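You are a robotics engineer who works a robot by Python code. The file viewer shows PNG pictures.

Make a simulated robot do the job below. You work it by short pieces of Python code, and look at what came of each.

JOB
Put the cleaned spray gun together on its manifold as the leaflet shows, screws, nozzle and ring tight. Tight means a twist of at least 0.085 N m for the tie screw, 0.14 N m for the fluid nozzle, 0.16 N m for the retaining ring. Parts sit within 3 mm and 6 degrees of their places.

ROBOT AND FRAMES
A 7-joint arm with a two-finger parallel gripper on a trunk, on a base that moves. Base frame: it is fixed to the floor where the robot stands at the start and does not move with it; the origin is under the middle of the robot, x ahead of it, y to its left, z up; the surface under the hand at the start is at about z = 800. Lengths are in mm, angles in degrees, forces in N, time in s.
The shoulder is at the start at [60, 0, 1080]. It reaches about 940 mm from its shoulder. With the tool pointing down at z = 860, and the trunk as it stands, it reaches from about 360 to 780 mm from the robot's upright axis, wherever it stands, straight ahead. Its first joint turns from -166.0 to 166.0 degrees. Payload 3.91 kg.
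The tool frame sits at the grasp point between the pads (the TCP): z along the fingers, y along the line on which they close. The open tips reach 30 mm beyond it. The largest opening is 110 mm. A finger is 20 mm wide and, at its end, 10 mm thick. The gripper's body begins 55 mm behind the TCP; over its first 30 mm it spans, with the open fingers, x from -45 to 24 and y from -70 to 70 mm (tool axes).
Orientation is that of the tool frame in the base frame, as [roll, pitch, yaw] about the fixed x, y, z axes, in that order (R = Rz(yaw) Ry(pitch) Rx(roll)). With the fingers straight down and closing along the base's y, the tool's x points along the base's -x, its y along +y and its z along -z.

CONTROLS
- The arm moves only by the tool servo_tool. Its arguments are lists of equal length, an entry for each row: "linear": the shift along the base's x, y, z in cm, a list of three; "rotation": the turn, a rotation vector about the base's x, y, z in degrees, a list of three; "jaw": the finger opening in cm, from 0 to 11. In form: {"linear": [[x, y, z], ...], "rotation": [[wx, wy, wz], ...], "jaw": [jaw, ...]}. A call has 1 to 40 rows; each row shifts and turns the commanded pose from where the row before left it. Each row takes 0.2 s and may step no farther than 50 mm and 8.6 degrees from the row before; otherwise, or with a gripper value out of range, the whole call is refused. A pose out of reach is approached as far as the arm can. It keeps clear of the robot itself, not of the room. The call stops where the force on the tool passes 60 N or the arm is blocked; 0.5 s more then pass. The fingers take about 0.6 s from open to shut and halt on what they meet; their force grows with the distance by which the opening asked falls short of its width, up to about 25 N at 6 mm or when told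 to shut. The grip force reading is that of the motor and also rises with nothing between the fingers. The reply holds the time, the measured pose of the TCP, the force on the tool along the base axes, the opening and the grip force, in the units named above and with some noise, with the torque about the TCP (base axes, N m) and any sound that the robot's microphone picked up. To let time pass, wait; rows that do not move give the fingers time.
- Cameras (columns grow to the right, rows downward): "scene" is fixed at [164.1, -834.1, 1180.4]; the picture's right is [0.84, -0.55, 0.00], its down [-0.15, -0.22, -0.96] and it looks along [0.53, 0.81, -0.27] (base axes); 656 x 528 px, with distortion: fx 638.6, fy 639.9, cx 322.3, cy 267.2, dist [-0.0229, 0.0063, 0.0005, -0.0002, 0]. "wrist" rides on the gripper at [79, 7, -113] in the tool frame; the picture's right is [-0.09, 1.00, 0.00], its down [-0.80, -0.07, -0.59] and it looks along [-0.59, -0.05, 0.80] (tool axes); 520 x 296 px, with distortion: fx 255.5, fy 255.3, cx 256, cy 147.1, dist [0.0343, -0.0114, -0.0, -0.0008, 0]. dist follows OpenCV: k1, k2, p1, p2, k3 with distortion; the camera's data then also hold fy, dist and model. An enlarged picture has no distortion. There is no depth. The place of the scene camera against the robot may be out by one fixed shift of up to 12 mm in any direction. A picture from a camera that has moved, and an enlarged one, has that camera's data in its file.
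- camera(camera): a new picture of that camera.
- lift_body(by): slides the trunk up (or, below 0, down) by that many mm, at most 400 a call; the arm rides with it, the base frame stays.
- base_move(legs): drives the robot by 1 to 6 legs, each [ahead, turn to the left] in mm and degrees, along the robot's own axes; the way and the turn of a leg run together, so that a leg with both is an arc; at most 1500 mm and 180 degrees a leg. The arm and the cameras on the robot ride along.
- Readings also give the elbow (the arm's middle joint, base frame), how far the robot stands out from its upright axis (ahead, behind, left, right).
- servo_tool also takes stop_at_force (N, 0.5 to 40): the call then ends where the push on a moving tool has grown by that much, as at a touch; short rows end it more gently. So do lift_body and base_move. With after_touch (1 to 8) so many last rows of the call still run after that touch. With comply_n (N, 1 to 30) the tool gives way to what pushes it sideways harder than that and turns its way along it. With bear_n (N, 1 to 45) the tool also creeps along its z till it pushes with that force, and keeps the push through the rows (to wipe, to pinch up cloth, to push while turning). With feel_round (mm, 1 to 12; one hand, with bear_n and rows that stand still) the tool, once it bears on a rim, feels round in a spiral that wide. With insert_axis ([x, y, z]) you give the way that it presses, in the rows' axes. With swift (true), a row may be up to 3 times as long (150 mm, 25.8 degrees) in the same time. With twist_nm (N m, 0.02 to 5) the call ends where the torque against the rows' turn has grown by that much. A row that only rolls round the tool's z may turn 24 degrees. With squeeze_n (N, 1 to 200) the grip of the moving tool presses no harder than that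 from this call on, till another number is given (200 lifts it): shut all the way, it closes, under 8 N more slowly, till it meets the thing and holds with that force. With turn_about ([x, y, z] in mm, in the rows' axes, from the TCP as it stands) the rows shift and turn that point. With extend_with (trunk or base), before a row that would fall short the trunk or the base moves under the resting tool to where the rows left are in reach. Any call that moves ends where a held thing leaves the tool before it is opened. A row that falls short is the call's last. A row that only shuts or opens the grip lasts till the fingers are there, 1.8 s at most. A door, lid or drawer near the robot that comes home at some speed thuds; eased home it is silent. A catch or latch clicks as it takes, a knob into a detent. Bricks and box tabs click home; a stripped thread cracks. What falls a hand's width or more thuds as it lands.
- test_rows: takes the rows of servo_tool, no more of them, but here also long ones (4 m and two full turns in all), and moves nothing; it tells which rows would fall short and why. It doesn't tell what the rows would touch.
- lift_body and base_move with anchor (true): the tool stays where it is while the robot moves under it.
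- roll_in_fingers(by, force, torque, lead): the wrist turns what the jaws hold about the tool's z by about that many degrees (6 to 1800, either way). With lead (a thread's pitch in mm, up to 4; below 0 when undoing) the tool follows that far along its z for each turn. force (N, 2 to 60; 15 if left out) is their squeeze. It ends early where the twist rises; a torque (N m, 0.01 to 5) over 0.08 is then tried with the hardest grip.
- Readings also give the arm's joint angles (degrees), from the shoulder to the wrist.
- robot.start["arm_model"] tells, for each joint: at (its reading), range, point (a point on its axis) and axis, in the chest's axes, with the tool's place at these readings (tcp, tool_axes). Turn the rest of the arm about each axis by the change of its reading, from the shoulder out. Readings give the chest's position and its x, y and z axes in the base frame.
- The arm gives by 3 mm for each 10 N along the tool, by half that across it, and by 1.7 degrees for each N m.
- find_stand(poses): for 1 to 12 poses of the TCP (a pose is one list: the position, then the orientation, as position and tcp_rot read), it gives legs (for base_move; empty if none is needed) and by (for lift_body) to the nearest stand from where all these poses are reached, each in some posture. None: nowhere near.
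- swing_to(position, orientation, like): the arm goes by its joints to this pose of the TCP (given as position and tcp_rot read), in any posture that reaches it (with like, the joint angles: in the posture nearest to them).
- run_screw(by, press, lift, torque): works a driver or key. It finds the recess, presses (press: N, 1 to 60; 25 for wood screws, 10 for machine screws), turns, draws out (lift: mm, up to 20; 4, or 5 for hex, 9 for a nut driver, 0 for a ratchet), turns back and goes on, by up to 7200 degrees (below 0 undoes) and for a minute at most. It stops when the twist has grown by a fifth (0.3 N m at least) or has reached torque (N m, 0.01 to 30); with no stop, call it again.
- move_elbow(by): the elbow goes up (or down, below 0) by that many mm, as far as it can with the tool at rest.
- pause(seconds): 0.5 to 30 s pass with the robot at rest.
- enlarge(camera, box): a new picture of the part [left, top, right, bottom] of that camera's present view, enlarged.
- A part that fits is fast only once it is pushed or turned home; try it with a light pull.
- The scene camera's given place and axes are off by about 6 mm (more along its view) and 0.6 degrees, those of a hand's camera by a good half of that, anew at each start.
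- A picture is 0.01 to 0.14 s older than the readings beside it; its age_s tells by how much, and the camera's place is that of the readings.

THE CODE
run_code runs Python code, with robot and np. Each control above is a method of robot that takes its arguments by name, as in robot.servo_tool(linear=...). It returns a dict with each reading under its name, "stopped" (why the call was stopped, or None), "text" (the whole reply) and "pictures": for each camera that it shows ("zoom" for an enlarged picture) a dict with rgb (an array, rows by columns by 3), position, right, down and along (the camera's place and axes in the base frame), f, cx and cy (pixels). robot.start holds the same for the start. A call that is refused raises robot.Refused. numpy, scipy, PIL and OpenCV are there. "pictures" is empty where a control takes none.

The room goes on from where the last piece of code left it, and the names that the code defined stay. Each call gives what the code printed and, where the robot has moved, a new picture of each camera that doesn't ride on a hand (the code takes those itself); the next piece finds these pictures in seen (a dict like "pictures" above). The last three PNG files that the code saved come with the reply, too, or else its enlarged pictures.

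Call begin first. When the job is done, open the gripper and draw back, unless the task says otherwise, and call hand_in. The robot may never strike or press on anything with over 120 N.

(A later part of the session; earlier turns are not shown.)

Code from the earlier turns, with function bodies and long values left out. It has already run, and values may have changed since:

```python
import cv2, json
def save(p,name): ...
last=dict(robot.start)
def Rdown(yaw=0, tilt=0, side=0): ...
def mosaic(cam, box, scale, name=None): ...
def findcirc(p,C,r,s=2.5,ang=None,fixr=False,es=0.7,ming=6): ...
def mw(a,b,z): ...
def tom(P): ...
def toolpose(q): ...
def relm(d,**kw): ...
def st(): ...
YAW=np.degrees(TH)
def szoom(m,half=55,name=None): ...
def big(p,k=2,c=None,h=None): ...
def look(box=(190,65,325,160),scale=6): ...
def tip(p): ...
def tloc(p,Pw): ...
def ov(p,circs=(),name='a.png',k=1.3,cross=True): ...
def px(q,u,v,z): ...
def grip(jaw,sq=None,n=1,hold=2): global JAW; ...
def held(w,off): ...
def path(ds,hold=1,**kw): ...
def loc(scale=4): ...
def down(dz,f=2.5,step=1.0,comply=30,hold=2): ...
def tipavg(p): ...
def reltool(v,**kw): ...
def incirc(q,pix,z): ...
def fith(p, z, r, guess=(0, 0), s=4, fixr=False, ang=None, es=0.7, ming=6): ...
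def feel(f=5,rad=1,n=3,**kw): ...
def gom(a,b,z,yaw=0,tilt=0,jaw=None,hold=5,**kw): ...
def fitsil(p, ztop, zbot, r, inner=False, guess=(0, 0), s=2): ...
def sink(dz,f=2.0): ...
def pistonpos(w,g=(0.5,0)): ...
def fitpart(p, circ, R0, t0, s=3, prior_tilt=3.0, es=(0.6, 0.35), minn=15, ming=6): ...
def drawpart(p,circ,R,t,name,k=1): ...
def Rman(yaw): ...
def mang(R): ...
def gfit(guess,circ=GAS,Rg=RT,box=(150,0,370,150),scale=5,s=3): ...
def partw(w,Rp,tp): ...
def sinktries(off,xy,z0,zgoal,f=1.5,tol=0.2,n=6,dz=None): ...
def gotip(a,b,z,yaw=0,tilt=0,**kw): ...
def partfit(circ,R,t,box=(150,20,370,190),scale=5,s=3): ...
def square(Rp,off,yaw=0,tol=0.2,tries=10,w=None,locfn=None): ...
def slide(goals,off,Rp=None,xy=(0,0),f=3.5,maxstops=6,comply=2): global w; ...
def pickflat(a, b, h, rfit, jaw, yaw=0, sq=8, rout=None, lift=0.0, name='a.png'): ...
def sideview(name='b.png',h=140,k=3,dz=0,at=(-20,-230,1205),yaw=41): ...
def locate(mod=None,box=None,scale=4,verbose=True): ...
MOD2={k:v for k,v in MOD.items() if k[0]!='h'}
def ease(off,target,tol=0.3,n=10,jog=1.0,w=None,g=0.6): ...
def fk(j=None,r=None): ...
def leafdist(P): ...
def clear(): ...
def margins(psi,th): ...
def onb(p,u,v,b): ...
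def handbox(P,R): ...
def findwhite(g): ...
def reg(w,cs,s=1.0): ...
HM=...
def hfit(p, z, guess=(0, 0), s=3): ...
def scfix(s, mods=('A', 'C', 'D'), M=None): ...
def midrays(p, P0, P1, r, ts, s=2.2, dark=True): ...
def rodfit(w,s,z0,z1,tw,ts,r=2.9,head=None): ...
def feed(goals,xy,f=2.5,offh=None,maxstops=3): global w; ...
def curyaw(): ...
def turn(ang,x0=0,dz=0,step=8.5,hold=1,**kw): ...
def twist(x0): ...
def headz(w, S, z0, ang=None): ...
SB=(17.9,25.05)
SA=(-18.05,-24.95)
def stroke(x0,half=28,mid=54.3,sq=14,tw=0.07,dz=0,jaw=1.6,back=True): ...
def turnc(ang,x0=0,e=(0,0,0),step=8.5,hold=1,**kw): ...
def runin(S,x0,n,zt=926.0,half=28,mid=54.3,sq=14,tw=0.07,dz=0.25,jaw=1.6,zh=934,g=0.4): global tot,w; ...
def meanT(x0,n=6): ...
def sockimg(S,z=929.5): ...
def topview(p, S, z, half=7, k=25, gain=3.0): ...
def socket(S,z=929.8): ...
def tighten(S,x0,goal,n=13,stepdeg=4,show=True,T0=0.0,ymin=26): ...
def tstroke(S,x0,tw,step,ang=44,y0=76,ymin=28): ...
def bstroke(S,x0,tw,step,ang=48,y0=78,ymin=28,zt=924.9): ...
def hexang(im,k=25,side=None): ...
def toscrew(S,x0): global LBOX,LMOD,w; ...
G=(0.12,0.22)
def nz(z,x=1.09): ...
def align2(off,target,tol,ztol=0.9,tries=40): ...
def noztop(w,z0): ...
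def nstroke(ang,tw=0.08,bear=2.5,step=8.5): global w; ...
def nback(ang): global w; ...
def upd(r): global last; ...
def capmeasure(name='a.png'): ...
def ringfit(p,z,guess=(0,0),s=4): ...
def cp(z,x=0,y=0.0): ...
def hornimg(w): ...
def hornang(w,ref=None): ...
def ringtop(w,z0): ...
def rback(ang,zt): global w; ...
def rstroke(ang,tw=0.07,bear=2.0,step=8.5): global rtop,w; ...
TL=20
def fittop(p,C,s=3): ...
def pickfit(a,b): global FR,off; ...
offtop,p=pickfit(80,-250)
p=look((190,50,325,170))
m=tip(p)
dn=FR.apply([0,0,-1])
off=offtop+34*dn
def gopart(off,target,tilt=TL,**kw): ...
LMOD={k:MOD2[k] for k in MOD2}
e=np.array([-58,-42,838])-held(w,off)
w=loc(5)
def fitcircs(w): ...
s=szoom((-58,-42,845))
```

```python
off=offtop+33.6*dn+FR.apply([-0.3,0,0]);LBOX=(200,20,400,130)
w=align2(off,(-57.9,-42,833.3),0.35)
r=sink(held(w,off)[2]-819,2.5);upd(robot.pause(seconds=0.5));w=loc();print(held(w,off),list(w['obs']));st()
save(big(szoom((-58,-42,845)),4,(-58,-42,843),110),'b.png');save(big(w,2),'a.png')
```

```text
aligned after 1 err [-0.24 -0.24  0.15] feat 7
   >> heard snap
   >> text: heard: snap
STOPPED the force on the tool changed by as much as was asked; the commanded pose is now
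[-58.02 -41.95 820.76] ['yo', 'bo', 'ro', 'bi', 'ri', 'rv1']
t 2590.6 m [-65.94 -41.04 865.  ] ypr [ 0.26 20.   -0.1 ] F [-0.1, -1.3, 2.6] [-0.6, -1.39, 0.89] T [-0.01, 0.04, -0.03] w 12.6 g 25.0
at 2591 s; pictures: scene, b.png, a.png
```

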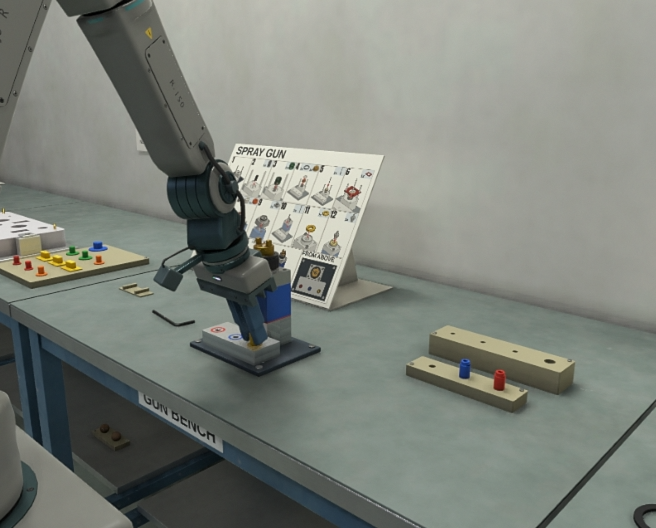

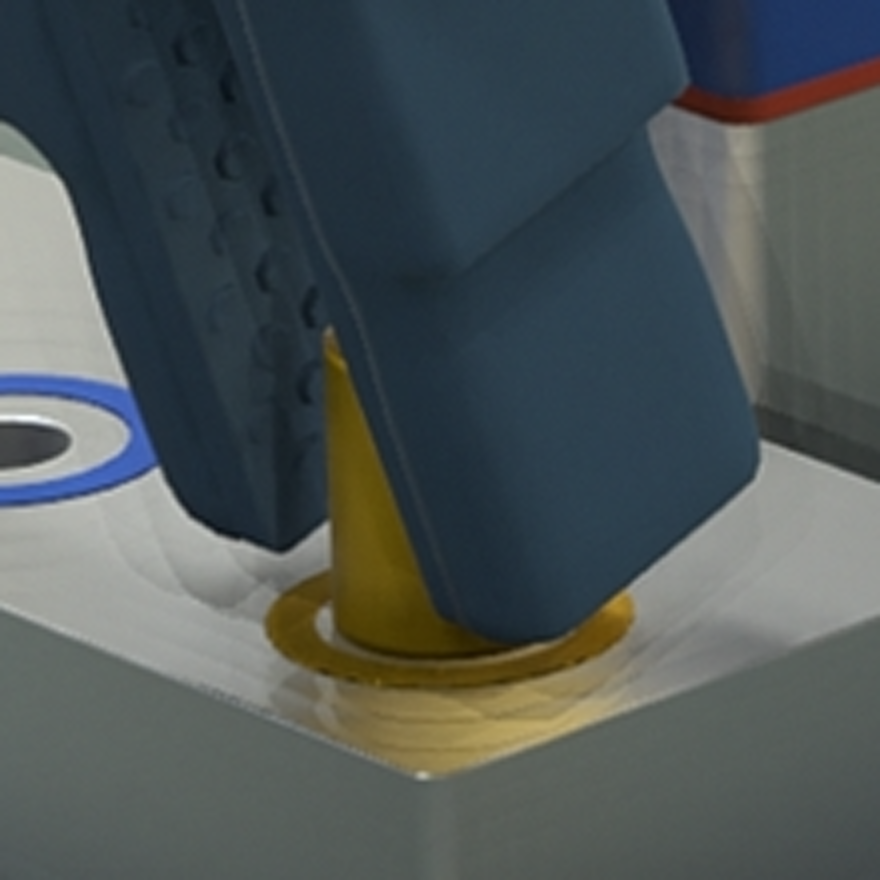

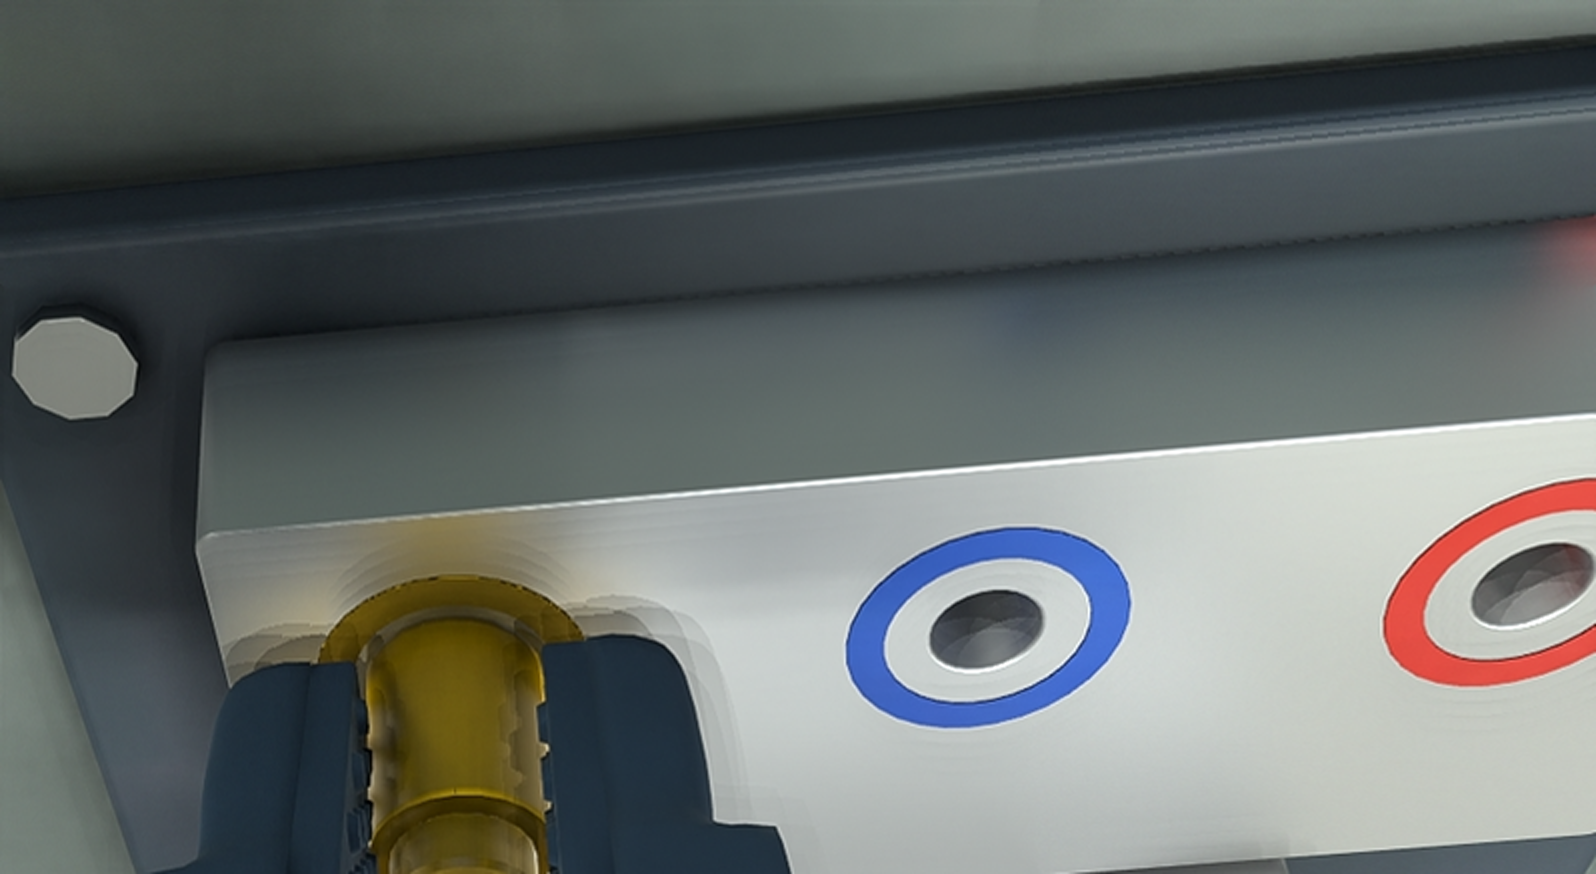

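```python
def home_and_pull():
    global w
    r=sink(4,8);upd(robot.pause(seconds=0.5));w=loc();print('pushed',held(w,off),last['mean force'])
    r=upd(robot.lift_body(by=3,stop_at_force=3+max(0,last['mean force'][2])));print(r['stopped']);F=last['force'];w=loc();print('pulled',held(w,off),F)
    if not r['stopped']: return False
    return True
ok=home_and_pull();print(ok)
if ok:
    sink(3,4);w=loc();print(held(w,off),last['force'])
    grip(2.6,hold=2);path([(-2,0,6)]*6,hold=2,stop_at_force=4);st()
    save(big(szoom((-58,-42,845)),4,(-58,-42,843),110),'b.png')
```

```text
STOPPED the force on the tool changed by as much as was asked; the commanded pose is now
pushed [-57.96 -41.93 820.72] [-0.06, -0.68, 0.37]
the force on the tool changed by as much as was asked; the commanded pose is now the measured one
pulled [-57.98 -41.94 820.74] [-0.2, -1.3, -1.6]
True
STOPPED the force on the tool changed by as much as was asked; the commanded pose is now
[-57.97 -41.94 820.74] [0.0, 0.2, 0.8]
t 2597.8 m [-78.5  -41.88 901.3 ] ypr [ 0.26 20.   -0.1 ] F [-0.1, -0.2, 0.1] [-0.18, 0.07, -0.26] T [0.0, -0.05, 0.01] w 26.5 g 0.0
at 2598 s; pictures: scene, b.png
```

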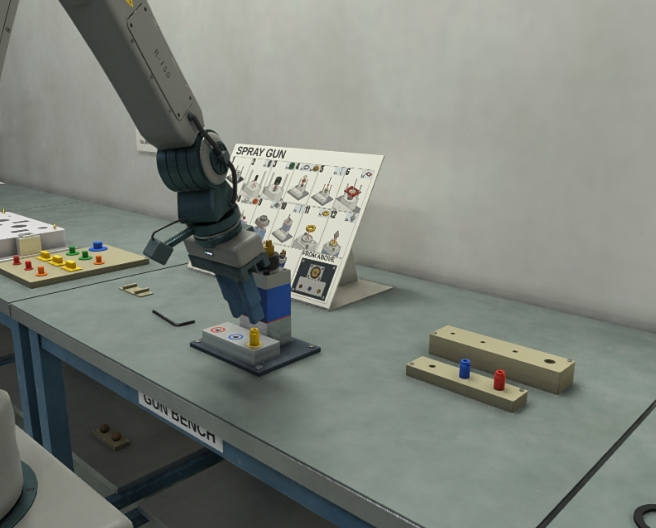

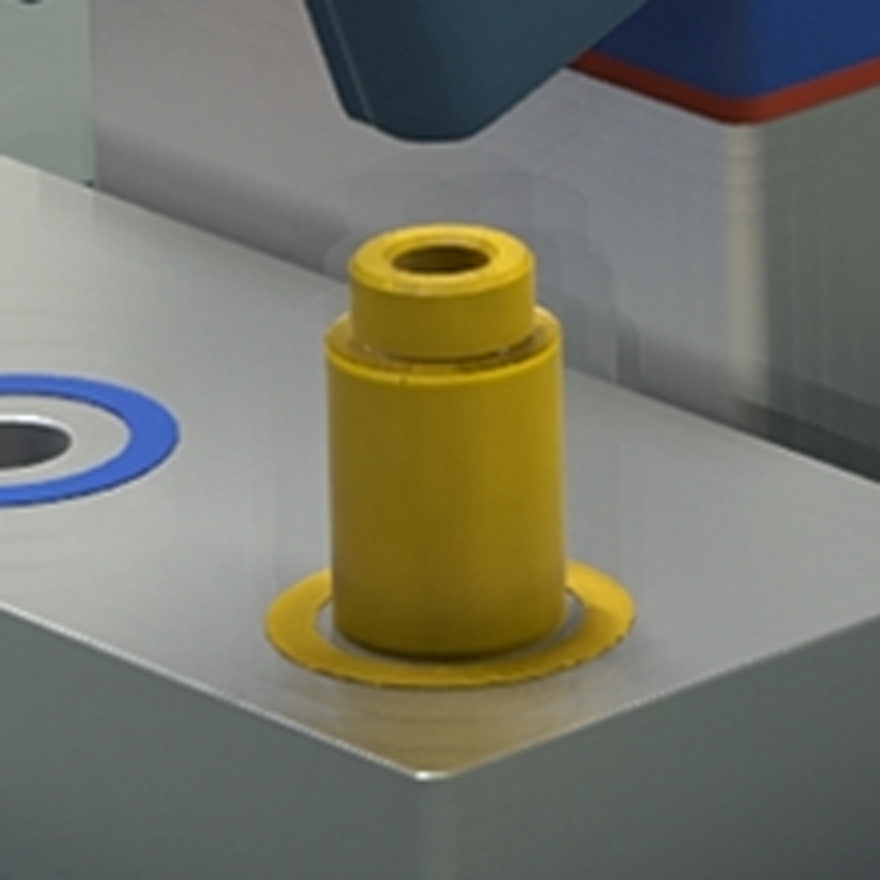

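```python
def fetchfit(b_src,b_dst):
    global off,offtop,dn,w,LMOD,LBOX
    gotip(-75,-150,900,0,TL,hold=0);gotip(70,b_src,890,0,TL,jaw=2.8,hold=1)
    offtop,p=pickfit(80,b_src)
    r=path([(0,0,2)]*12,hold=2,stop_at_force=8);assert not r['stopped'] and last['width']>11
    dn=FR.apply([0,0,-1]);off=offtop+33.6*dn+FR.apply([-0.3,0,0])
    relm((0,0,45),step=20,hold=0);gopart(off,(-75,-150,880),hold=0);gopart(off,(-68,b_dst,878),step=25,hold=3)
    LMOD=dict(MOD2);LBOX=(130,0,400,150);w=loc();print(held(w,off),list(w['obs']))
    e=np.array([-58,b_dst,860])-held(w,off);relm(e,step=6,hold=2,stop_at_force=3);w=loc()
    e=np.array([-58,b_dst,837.5])-held(w,off);relm(e,step=5,hold=4,stop_at_force=3);w=loc(5);print(held(w,off),list(w['obs']));st()
    s=szoom((-58,b_dst,845));ex=[(-58,b_dst,831.9,10.93),(-58,b_dst,831.5,4.3)]
    ov(big(s,4,(-58,b_dst,845),110),fitcircs(w)+ex,'b.png',k=1);ov(big(w,2.5,(-58,b_dst,845),170),fitcircs(w)+ex,'a.png',k=1)
fetchfit(-300,0)
```

```text
[  79.39 -301.52  840.  ] err [-0.43  0.57  0.57] 2.9651467492812236 57
[  79.27 -301.58  840.  ] err [-0.55  0.52  0.16] 2.9674064571074004 57
[  79.32 -301.54  840.  ] err [-0.63  0.48  0.35] 2.9566836665062826 57
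t 2610.1 m [  72.91 -300.04  849.9 ] ypr [-0.14 20.7  -0.  ] F [0.0, -0.7, 0.0] [0.02, -0.01, -0.07] T [0.0, 0.04, -0.03] w 12.7 g 25.3 
top in tool [-3.23  0.09 11.75]
[-71.33  -2.3  878.44] ['yo', 'bo', 'ro', 'yi', 'bi', 'ri', 'rv1', 'rv2', 'rv3', 'rv4']
[-57.9   -1.53 837.85] ['yo', 'bo', 'ro', 'yi', 'bi', 'ri', 'rv1', 'rv2', 'rv3', 'rv4']
t 2621.3 m [-65.74  -0.63 881.6 ] ypr [ 0.06 19.6   0.2 ] F [-0.4, 0.0, -0.6] [0.12, 0.12, 0.1] T [0.0, 0.0, -0.02] w 12.7 g 25.2
at 2621 s; pictures: scene, b.png, a.png
```

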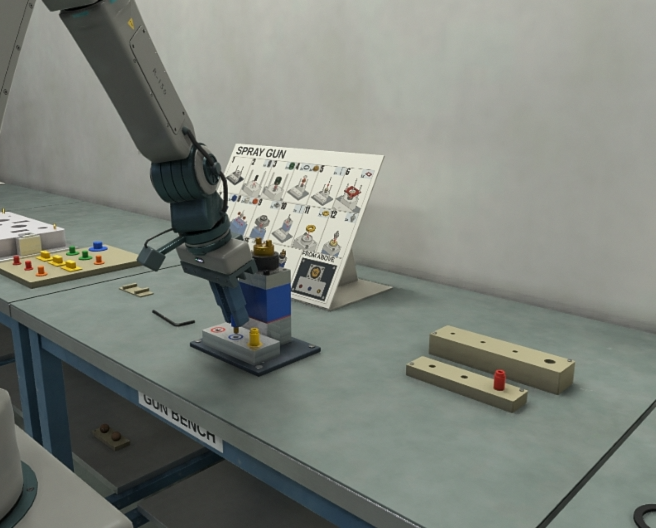

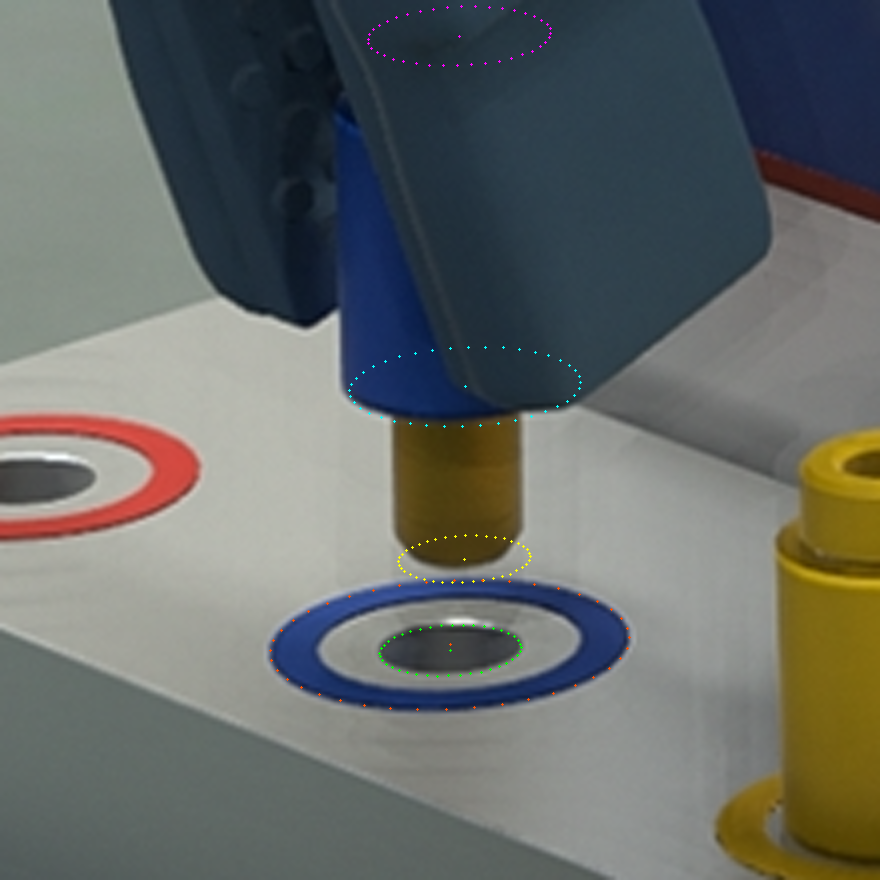

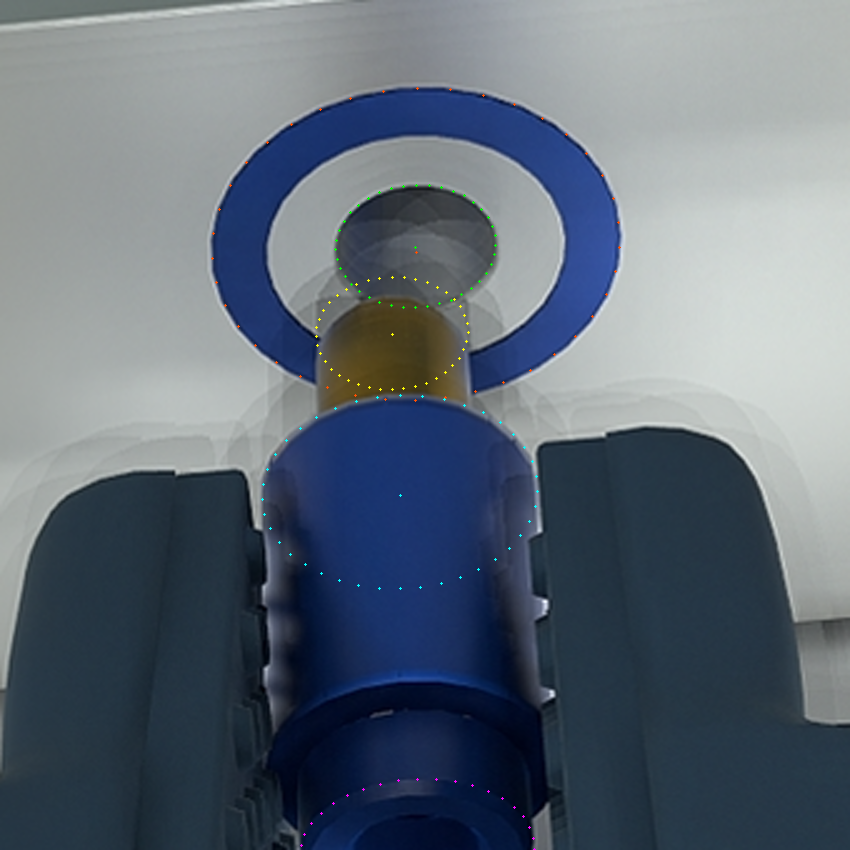

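```python
def putfit(b_dst,da,dz,lbox):
    global off,w,LBOX
    off=off+FR.apply([da,0,dz]);LBOX=lbox
    w=square(FR,off,0,tol=0.45,tries=4)
    w=align2(off,(-57.9,b_dst,833.3),0.35)
    r=sink(held(w,off)[2]-819,2.5);upd(robot.pause(seconds=0.5));w=loc();m=held(w,off);print(m,list(w['obs']));st()
    if m[2]<821.8:
        ok=home_and_pull();print(ok)
        if ok:
            sink(3,4);w=loc();print(held(w,off),last['force'])
            grip(2.5,hold=2);path([(-2,0,6)]*6,hold=2,stop_at_force=4);st()
    save(big(szoom((-58,b_dst,845)),4,(-58,b_dst,843),110),'b.png')
putfit(0,-0.45,0.4,(150,20,380,130))
```

```text
squared after 1 (array([-58.22,  -0.95, 838.12]), array([-0.24, -0.23, -0.1 ]))
aligned after 8 err [ 0.09 -0.06 -0.61] feat 7
   >> heard snap
   >> text: heard: snap
STOPPED the force on the tool changed by as much as was asked; the commanded pose is now
[-57.93   0.02 820.76] ['yo', 'bo', 'ro', 'yi', 'bi', 'ri', 'rv2']
t 2631.6 m [-66.07   2.23 864.7 ] ypr [-0.54 20.9  -0.2 ] F [0.4, -1.3, 1.5] [0.69, -0.37, 0.63] T [0.01, 0.06, 0.03] w 12.7 g 24.8 
STOPPED the force on the tool changed by as much as was asked; the commanded pose is now
pushed [-57.91   0.02 820.76] [0.52, -0.13, 0.77]
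   >> heard pop
   >> text: heard: pop
the force on the tool changed by as much as was asked; the commanded pose is now the measured one
pulled [-57.91   0.25 820.89] [0.4, 0.6, -0.5]
True
   >> heard snap
   >> text: heard: snap
STOPPED the force on the tool changed by as much as was asked; the commanded pose is now
[-57.85   0.02 820.73] [0.8, -0.2, 1.8]
t 2638.3 m [-77.17   0.62 901.1 ] ypr [-0.44 21.   -0.1 ] F [-0.2, 0.0, 0.8] [-0.43, 0.17, -0.46] T [0.01, 0.03, -0.01] w 24.7 g 0.0
at 2638 s; pictures: scene, b.png
```

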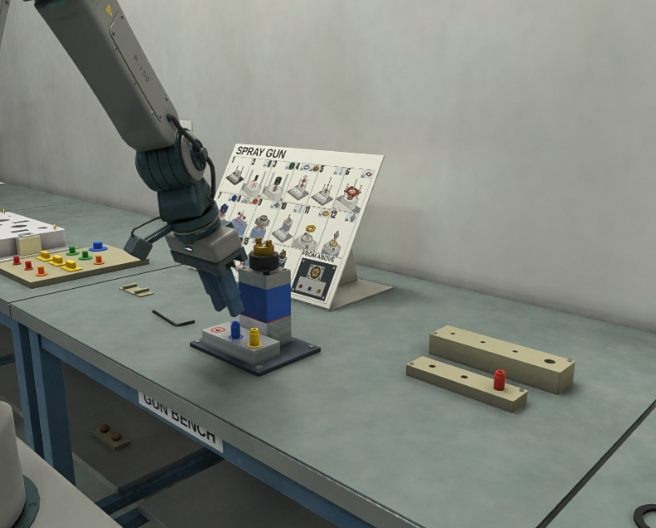

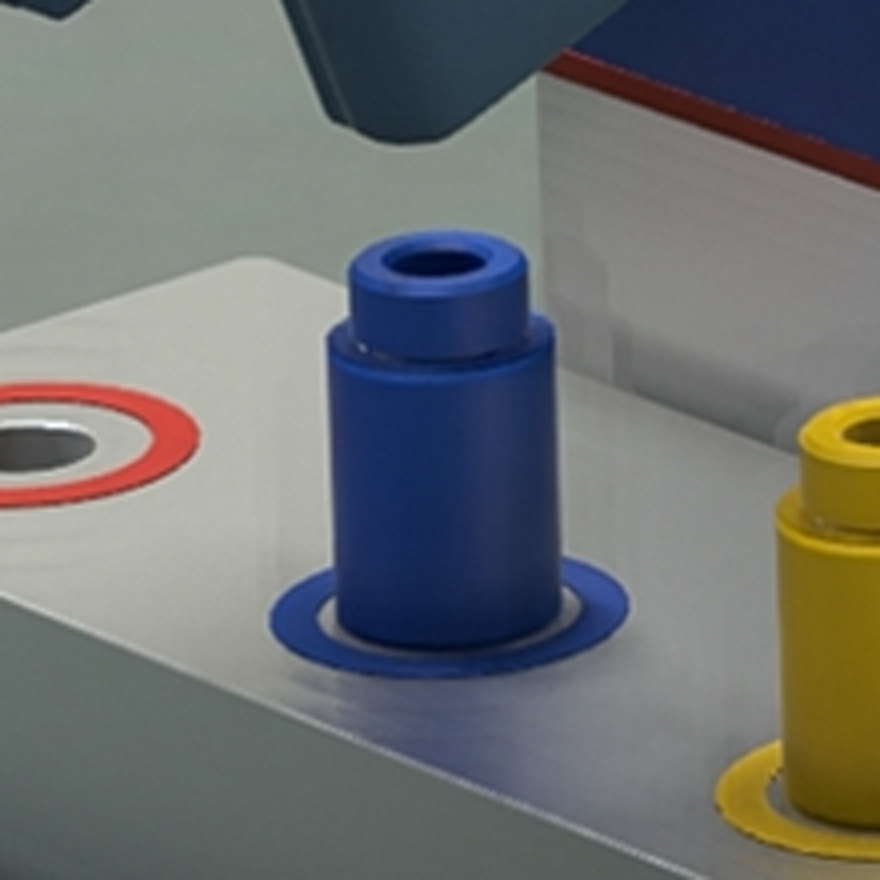

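```python
fetchfit(-350,42)
```

```text
[  80.89 -350.06  840.  ] err [ 0.59 -0.29 -0.29] 2.9783723247527267 58
t 2648.8 m [  72.34 -350.34  851.  ] ypr [-0.04 20.2   0.1 ] F [-0.2, 0.0, -1.0] [0.01, -0.07, -0.3] T [-0.01, 0.01, 0.01] w 12.7 g 24.6 
top in tool [-3.93  0.06 12.63]
[-66.31  44.18 877.  ] ['yo', 'bo', 'ro', 'yi', 'bi', 'ri', 'rv2', 'rv3']
[-56.88  42.07 836.91] ['yo', 'bo', 'ro', 'bi', 'ri', 'rv2', 'rv3']
t 2660.5 m [-65.04  43.05 881.2 ] ypr [ 0.26 20.1   0.2 ] F [1.1, 0.4, 0.0] [-0.07, 0.28, 0.02] T [0.0, 0.01, -0.03] w 12.7 g 24.9
at 2661 s; pictures: scene, b.png, a.png
```

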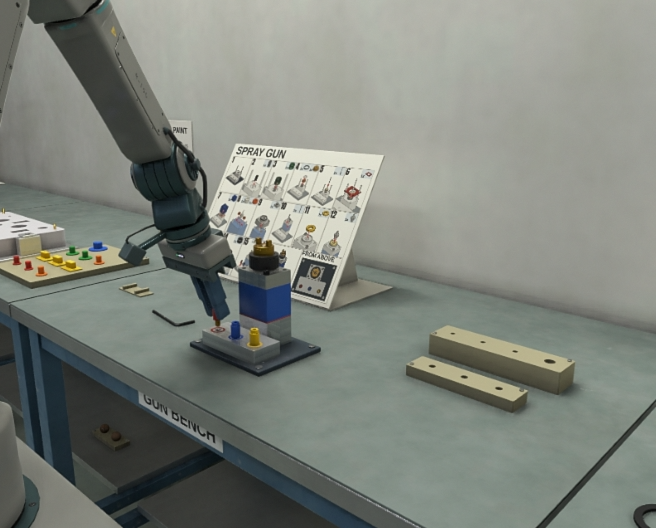

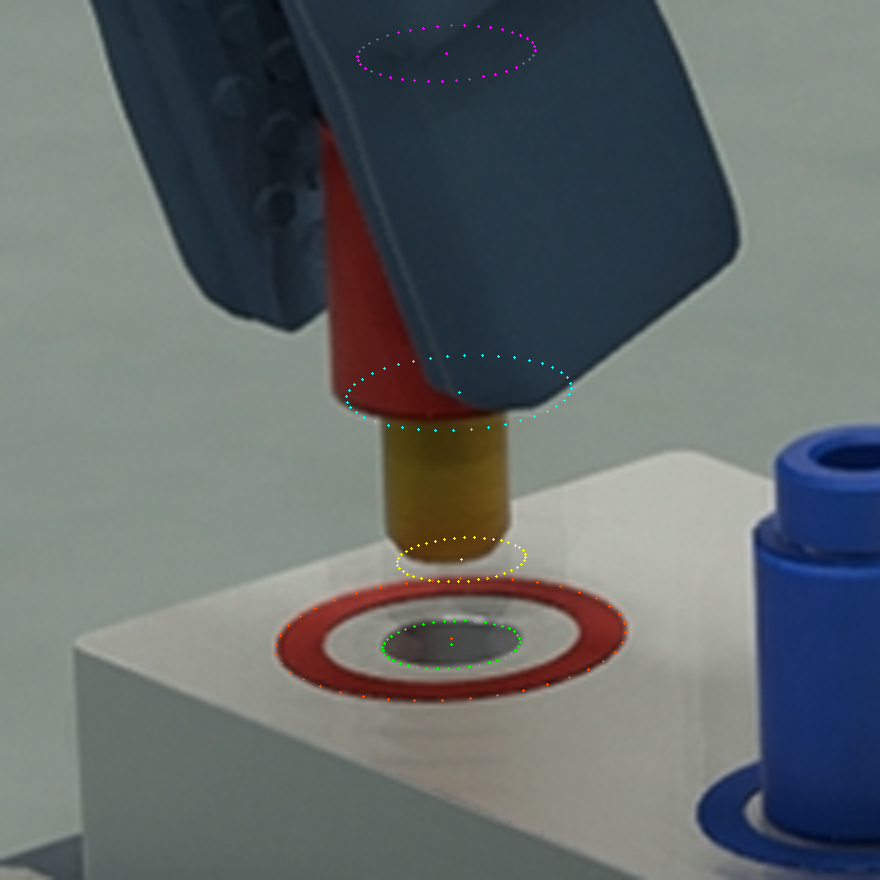

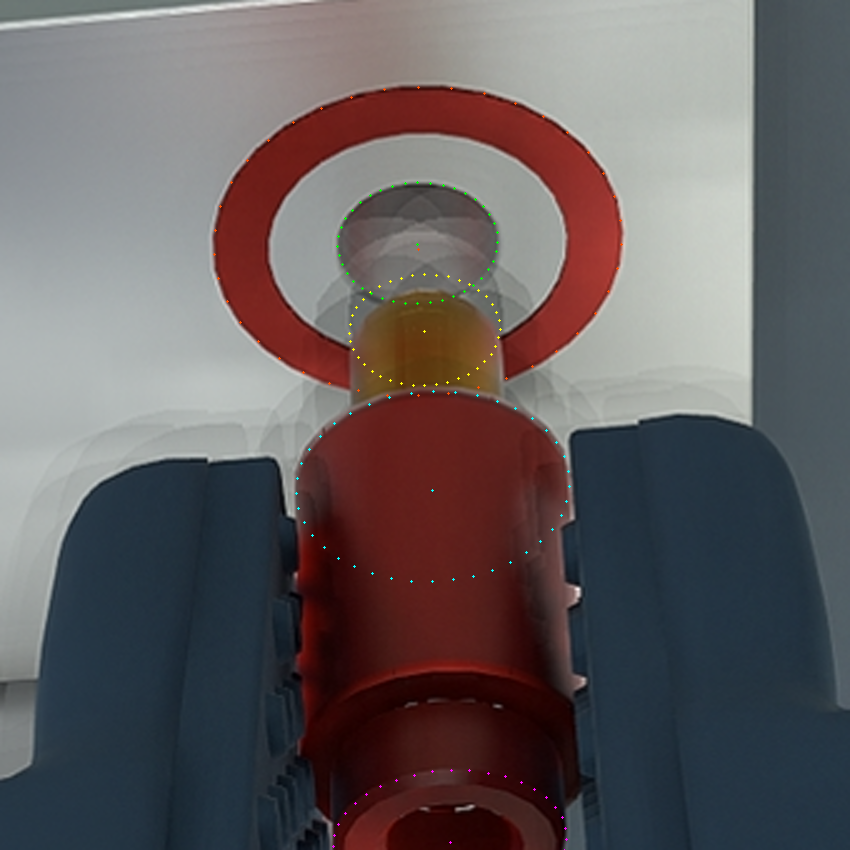

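```python
def home_and_pull():
    global w
    r=sink(4,6);upd(robot.pause(seconds=0.5));w=loc();print('pushed',held(w,off),last['mean force'])
    r=upd(robot.lift_body(by=2,stop_at_force=1.5));print(r['stopped']);F=last['force'];w=loc();print('pulled',held(w,off),F)
    return bool(r['stopped'])
putfit(42,-1.0,0.85,(110,20,350,130))
```

```text
squared after 0 (array([-57.83,  42.06, 837.73]), array([0.41, 0.29, 0.23]))
aligned after 1 err [-0.19 -0.26 -0.54] feat 7
   >> heard snap
   >> text: heard: snap
STOPPED the force on the tool changed by as much as was asked; the commanded pose is now
[-57.93  41.99 820.8 ] ['yo', 'bo', 'ro', 'yi', 'bi', 'rv2']
t 2663.7 m [-64.92  42.71 864.9 ] ypr [ 0.36 20.    0.1 ] F [-0.3, -0.5, 0.9] [-0.03, -0.71, 0.72] T [-0.06, -0.08, -0.03] w 12.7 g 25.1 
STOPPED the force on the tool changed by as much as was asked; the commanded pose is now
pushed [-57.94  42.   820.82] [0.09, -0.4, 0.44]
the force on the tool changed by as much as was asked; the commanded pose is now the measured one
pulled [-57.94  42.   820.78] [-0.6, 0.0, -0.1]
True
STOPPED the force on the tool changed by as much as was asked; the commanded pose is now
[-57.95  42.   820.77] [0.1, -1.4, -0.1]
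t 2670.1 m [-78.06  42.43 900.6 ] ypr [ 0.26 20.    0.1 ] F [0.2, -0.1, -0.4] [-0.19, -0.13, 0.0] T [0.02, 0.0, 0.01] w 24.5 g 0.0
at 2670 s; pictures: scene, b.png
```

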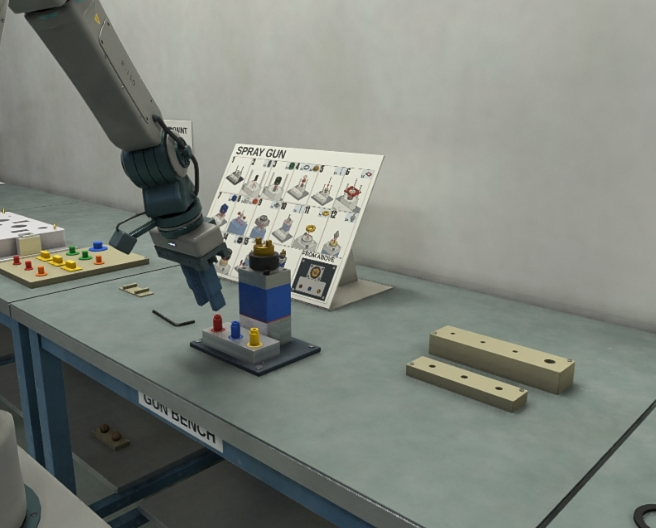

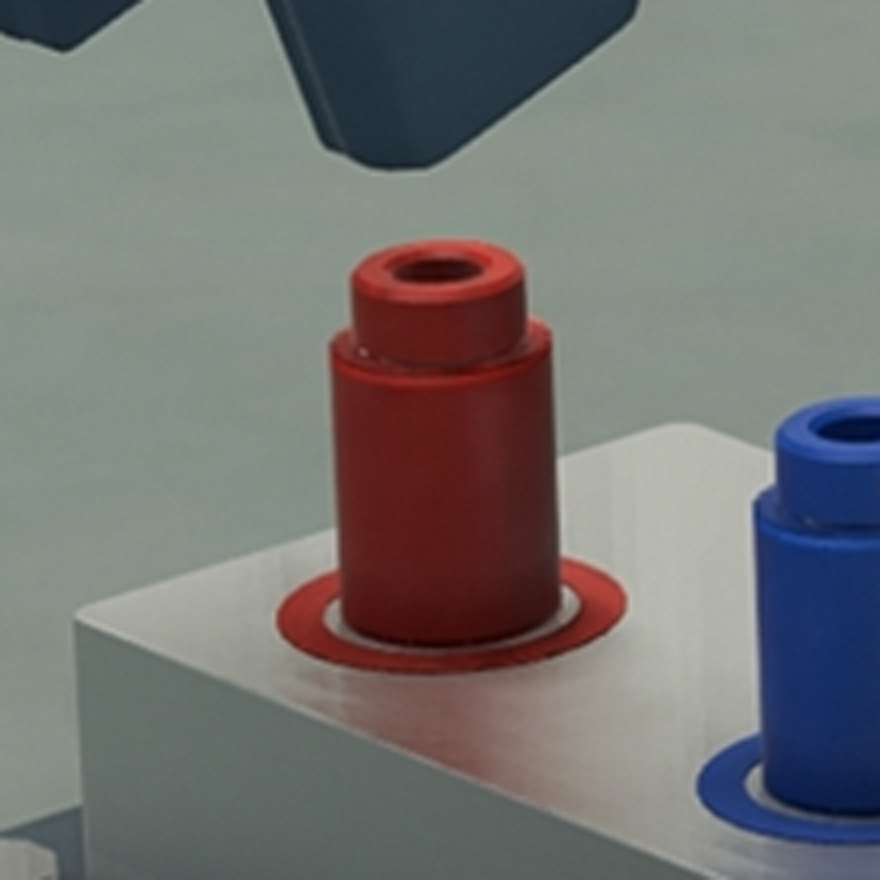

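```python
path([(-6,0,20)]*6,hold=0);gom(-90,20,1060,0,0,jaw=9,hold=0);gom(-10,0,1075,0,-14)
LMOD={**MOD2,**{k:HM[k] for k in 'CD'}};w=locate(LMOD,box=(170,10,350,160),scale=6);save(w,'a.png')
for k,b_ in(('yellow',-42),('blue',0),('red',42)):
    o_=findcirc(w,mw(-58,b_,854.3),2.96,1.5)
    if o_: print(k,tom(o_['C']),round(o_['r'],2))
print('cap');o3=findcirc(w,mw(*G,959.2),0.99,1.5,fixr=True);print(tom(o3['C']))
save(np.hstack([topview(w,G,969.5,half=38,k=9,gain=1.0),cv2.resize(np.vstack([topview(w,SA,929.6),topview(w,SB,929.6)]),(342,684))]),'c.png')
s=mosaic('scene',(180,225,330,385),6);save(s,'b.png')
```

```text
loc [  -9.58   -0.9  1074.46] [ 13.7  -13.89   0.11] e [-0.01 -0.07  0.05 -0.78 -0.88 -1.25] rms 0.07 ['yo', 'bo', 'ro', 'yi', 'bi', 'ri', 'rv1', 'rv2', 'rv3', 'rv4', 'C', 'D']
yellow [-58.03 -41.99 854.3 ] 2.98
blue [-58.05   0.02 854.3 ] 3.46
red [-58.04  42.07 854.3 ] 3.46
cap
[  0.12   0.25 959.2 ]
at 2675 s; pictures: scene, a.png, c.png, b.png
```

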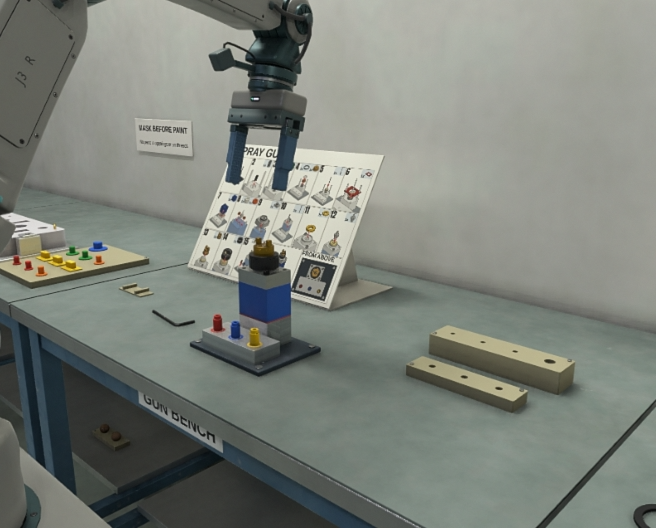

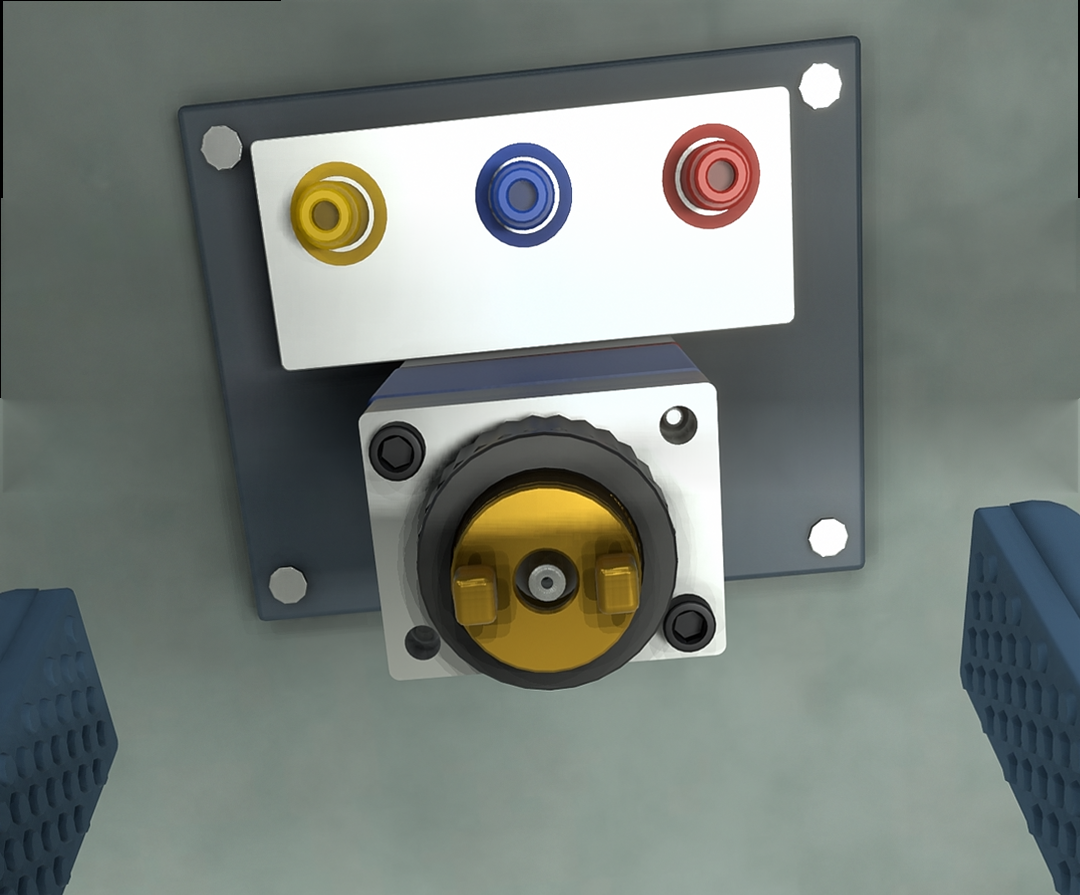

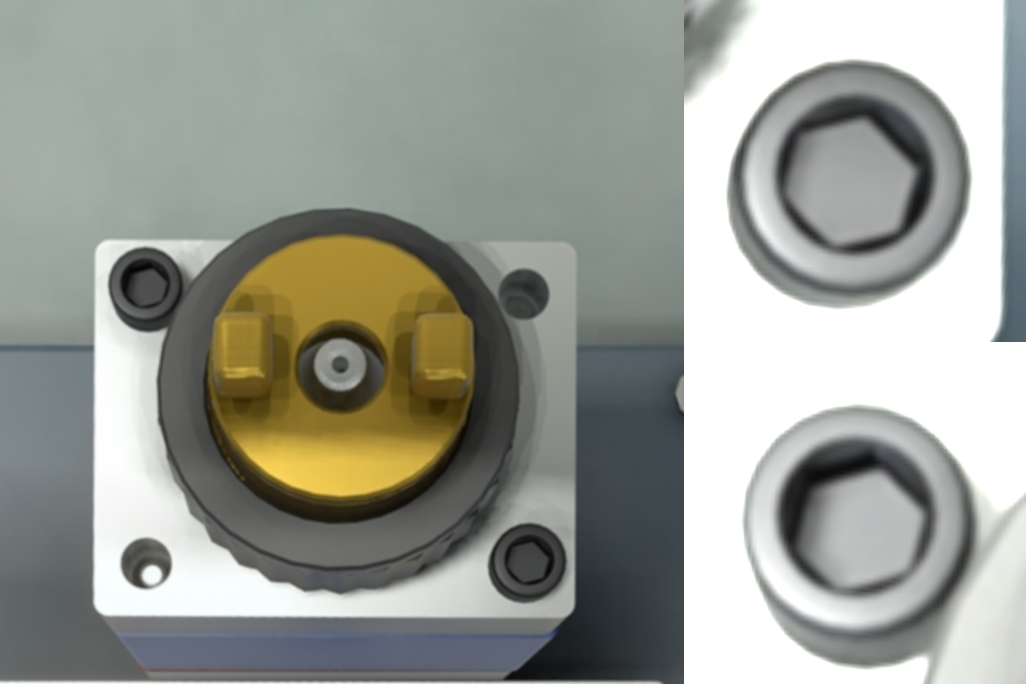

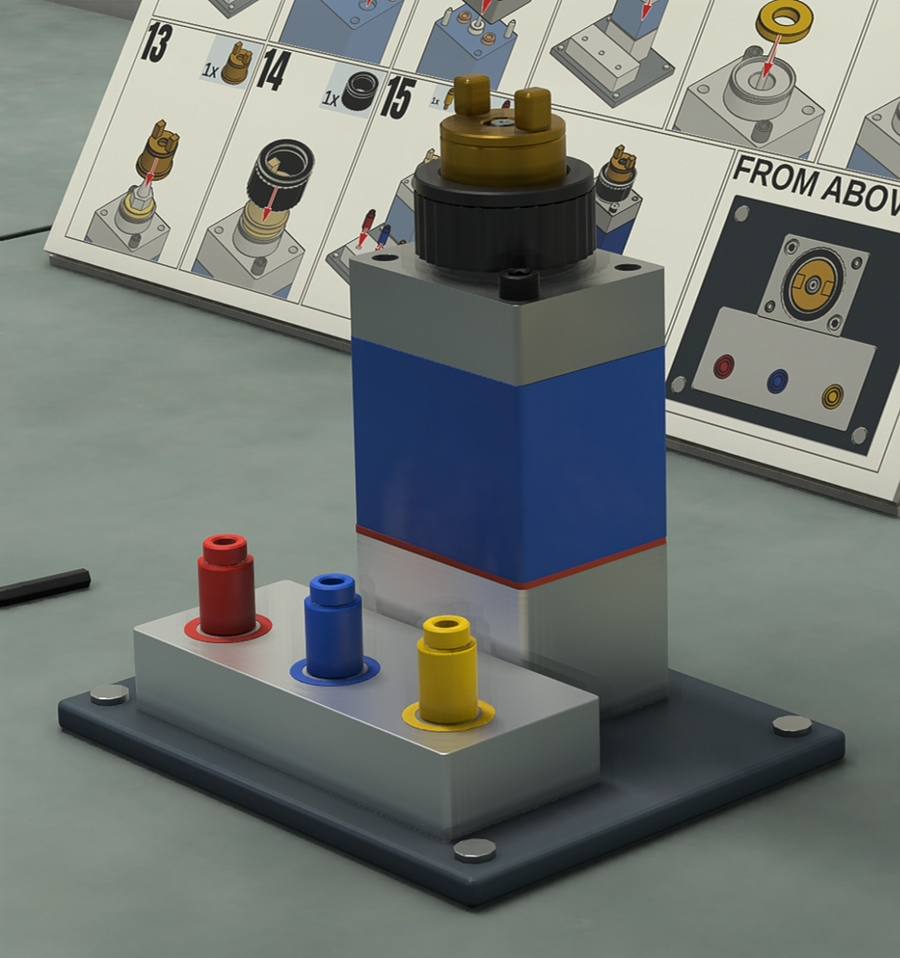

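```python
gom(-90,-60,1120,0,0,jaw=9,hold=0);gom(-140,-200,1160,0,0,hold=3);upd(robot.pause(seconds=3));st()
s=mosaic('scene',(100,135,600,420),2.2);save(s,'b.png')
```

```text
t 2680.6 m [-135.93 -203.06 1161.7 ] ypr [-0.04  0.1  -0.1 ] F [-0.5, -1.0, -0.1] [0.03, -0.01, -0.03] T [0.0, -0.04, 0.03] w 89.8 g 0.1
at 2681 s; pictures: scene, b.png
```

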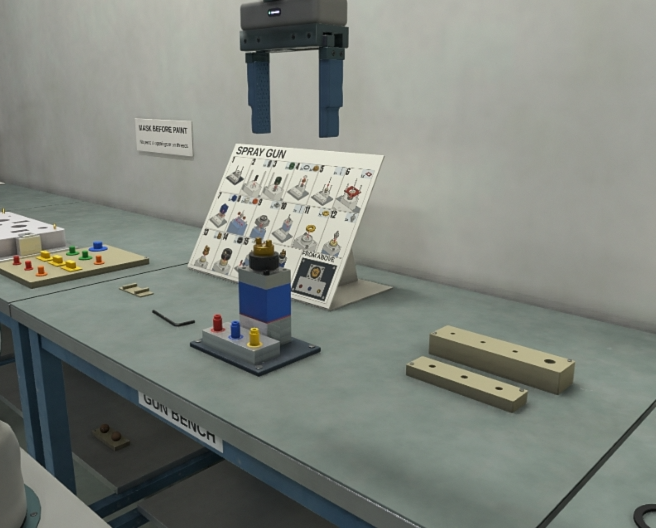

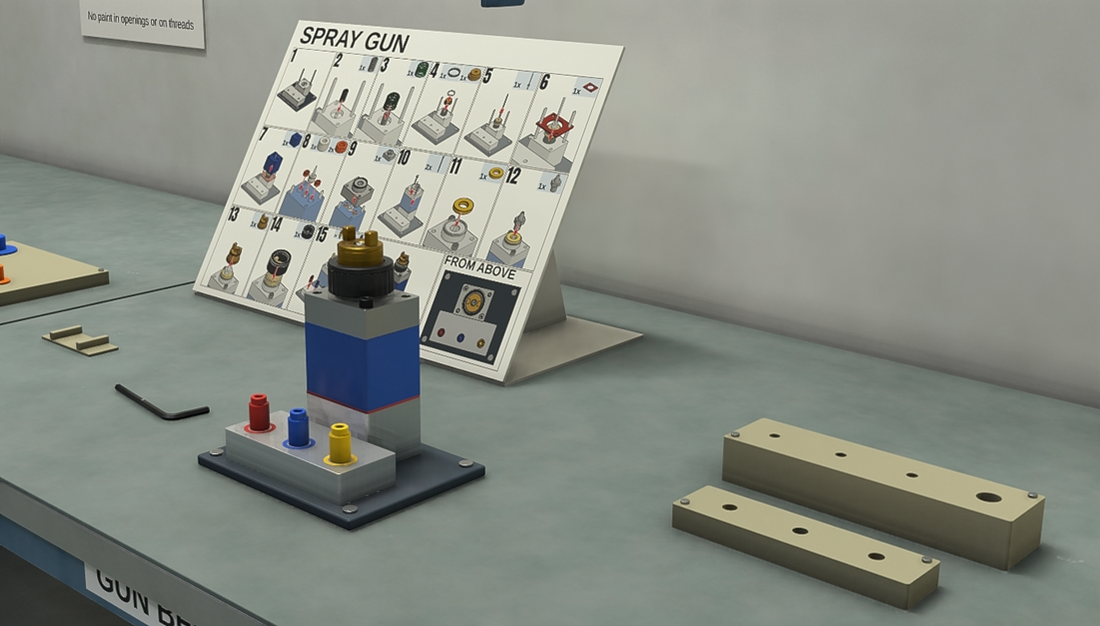

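Request:
hand_in()

```text
Handed in.
```

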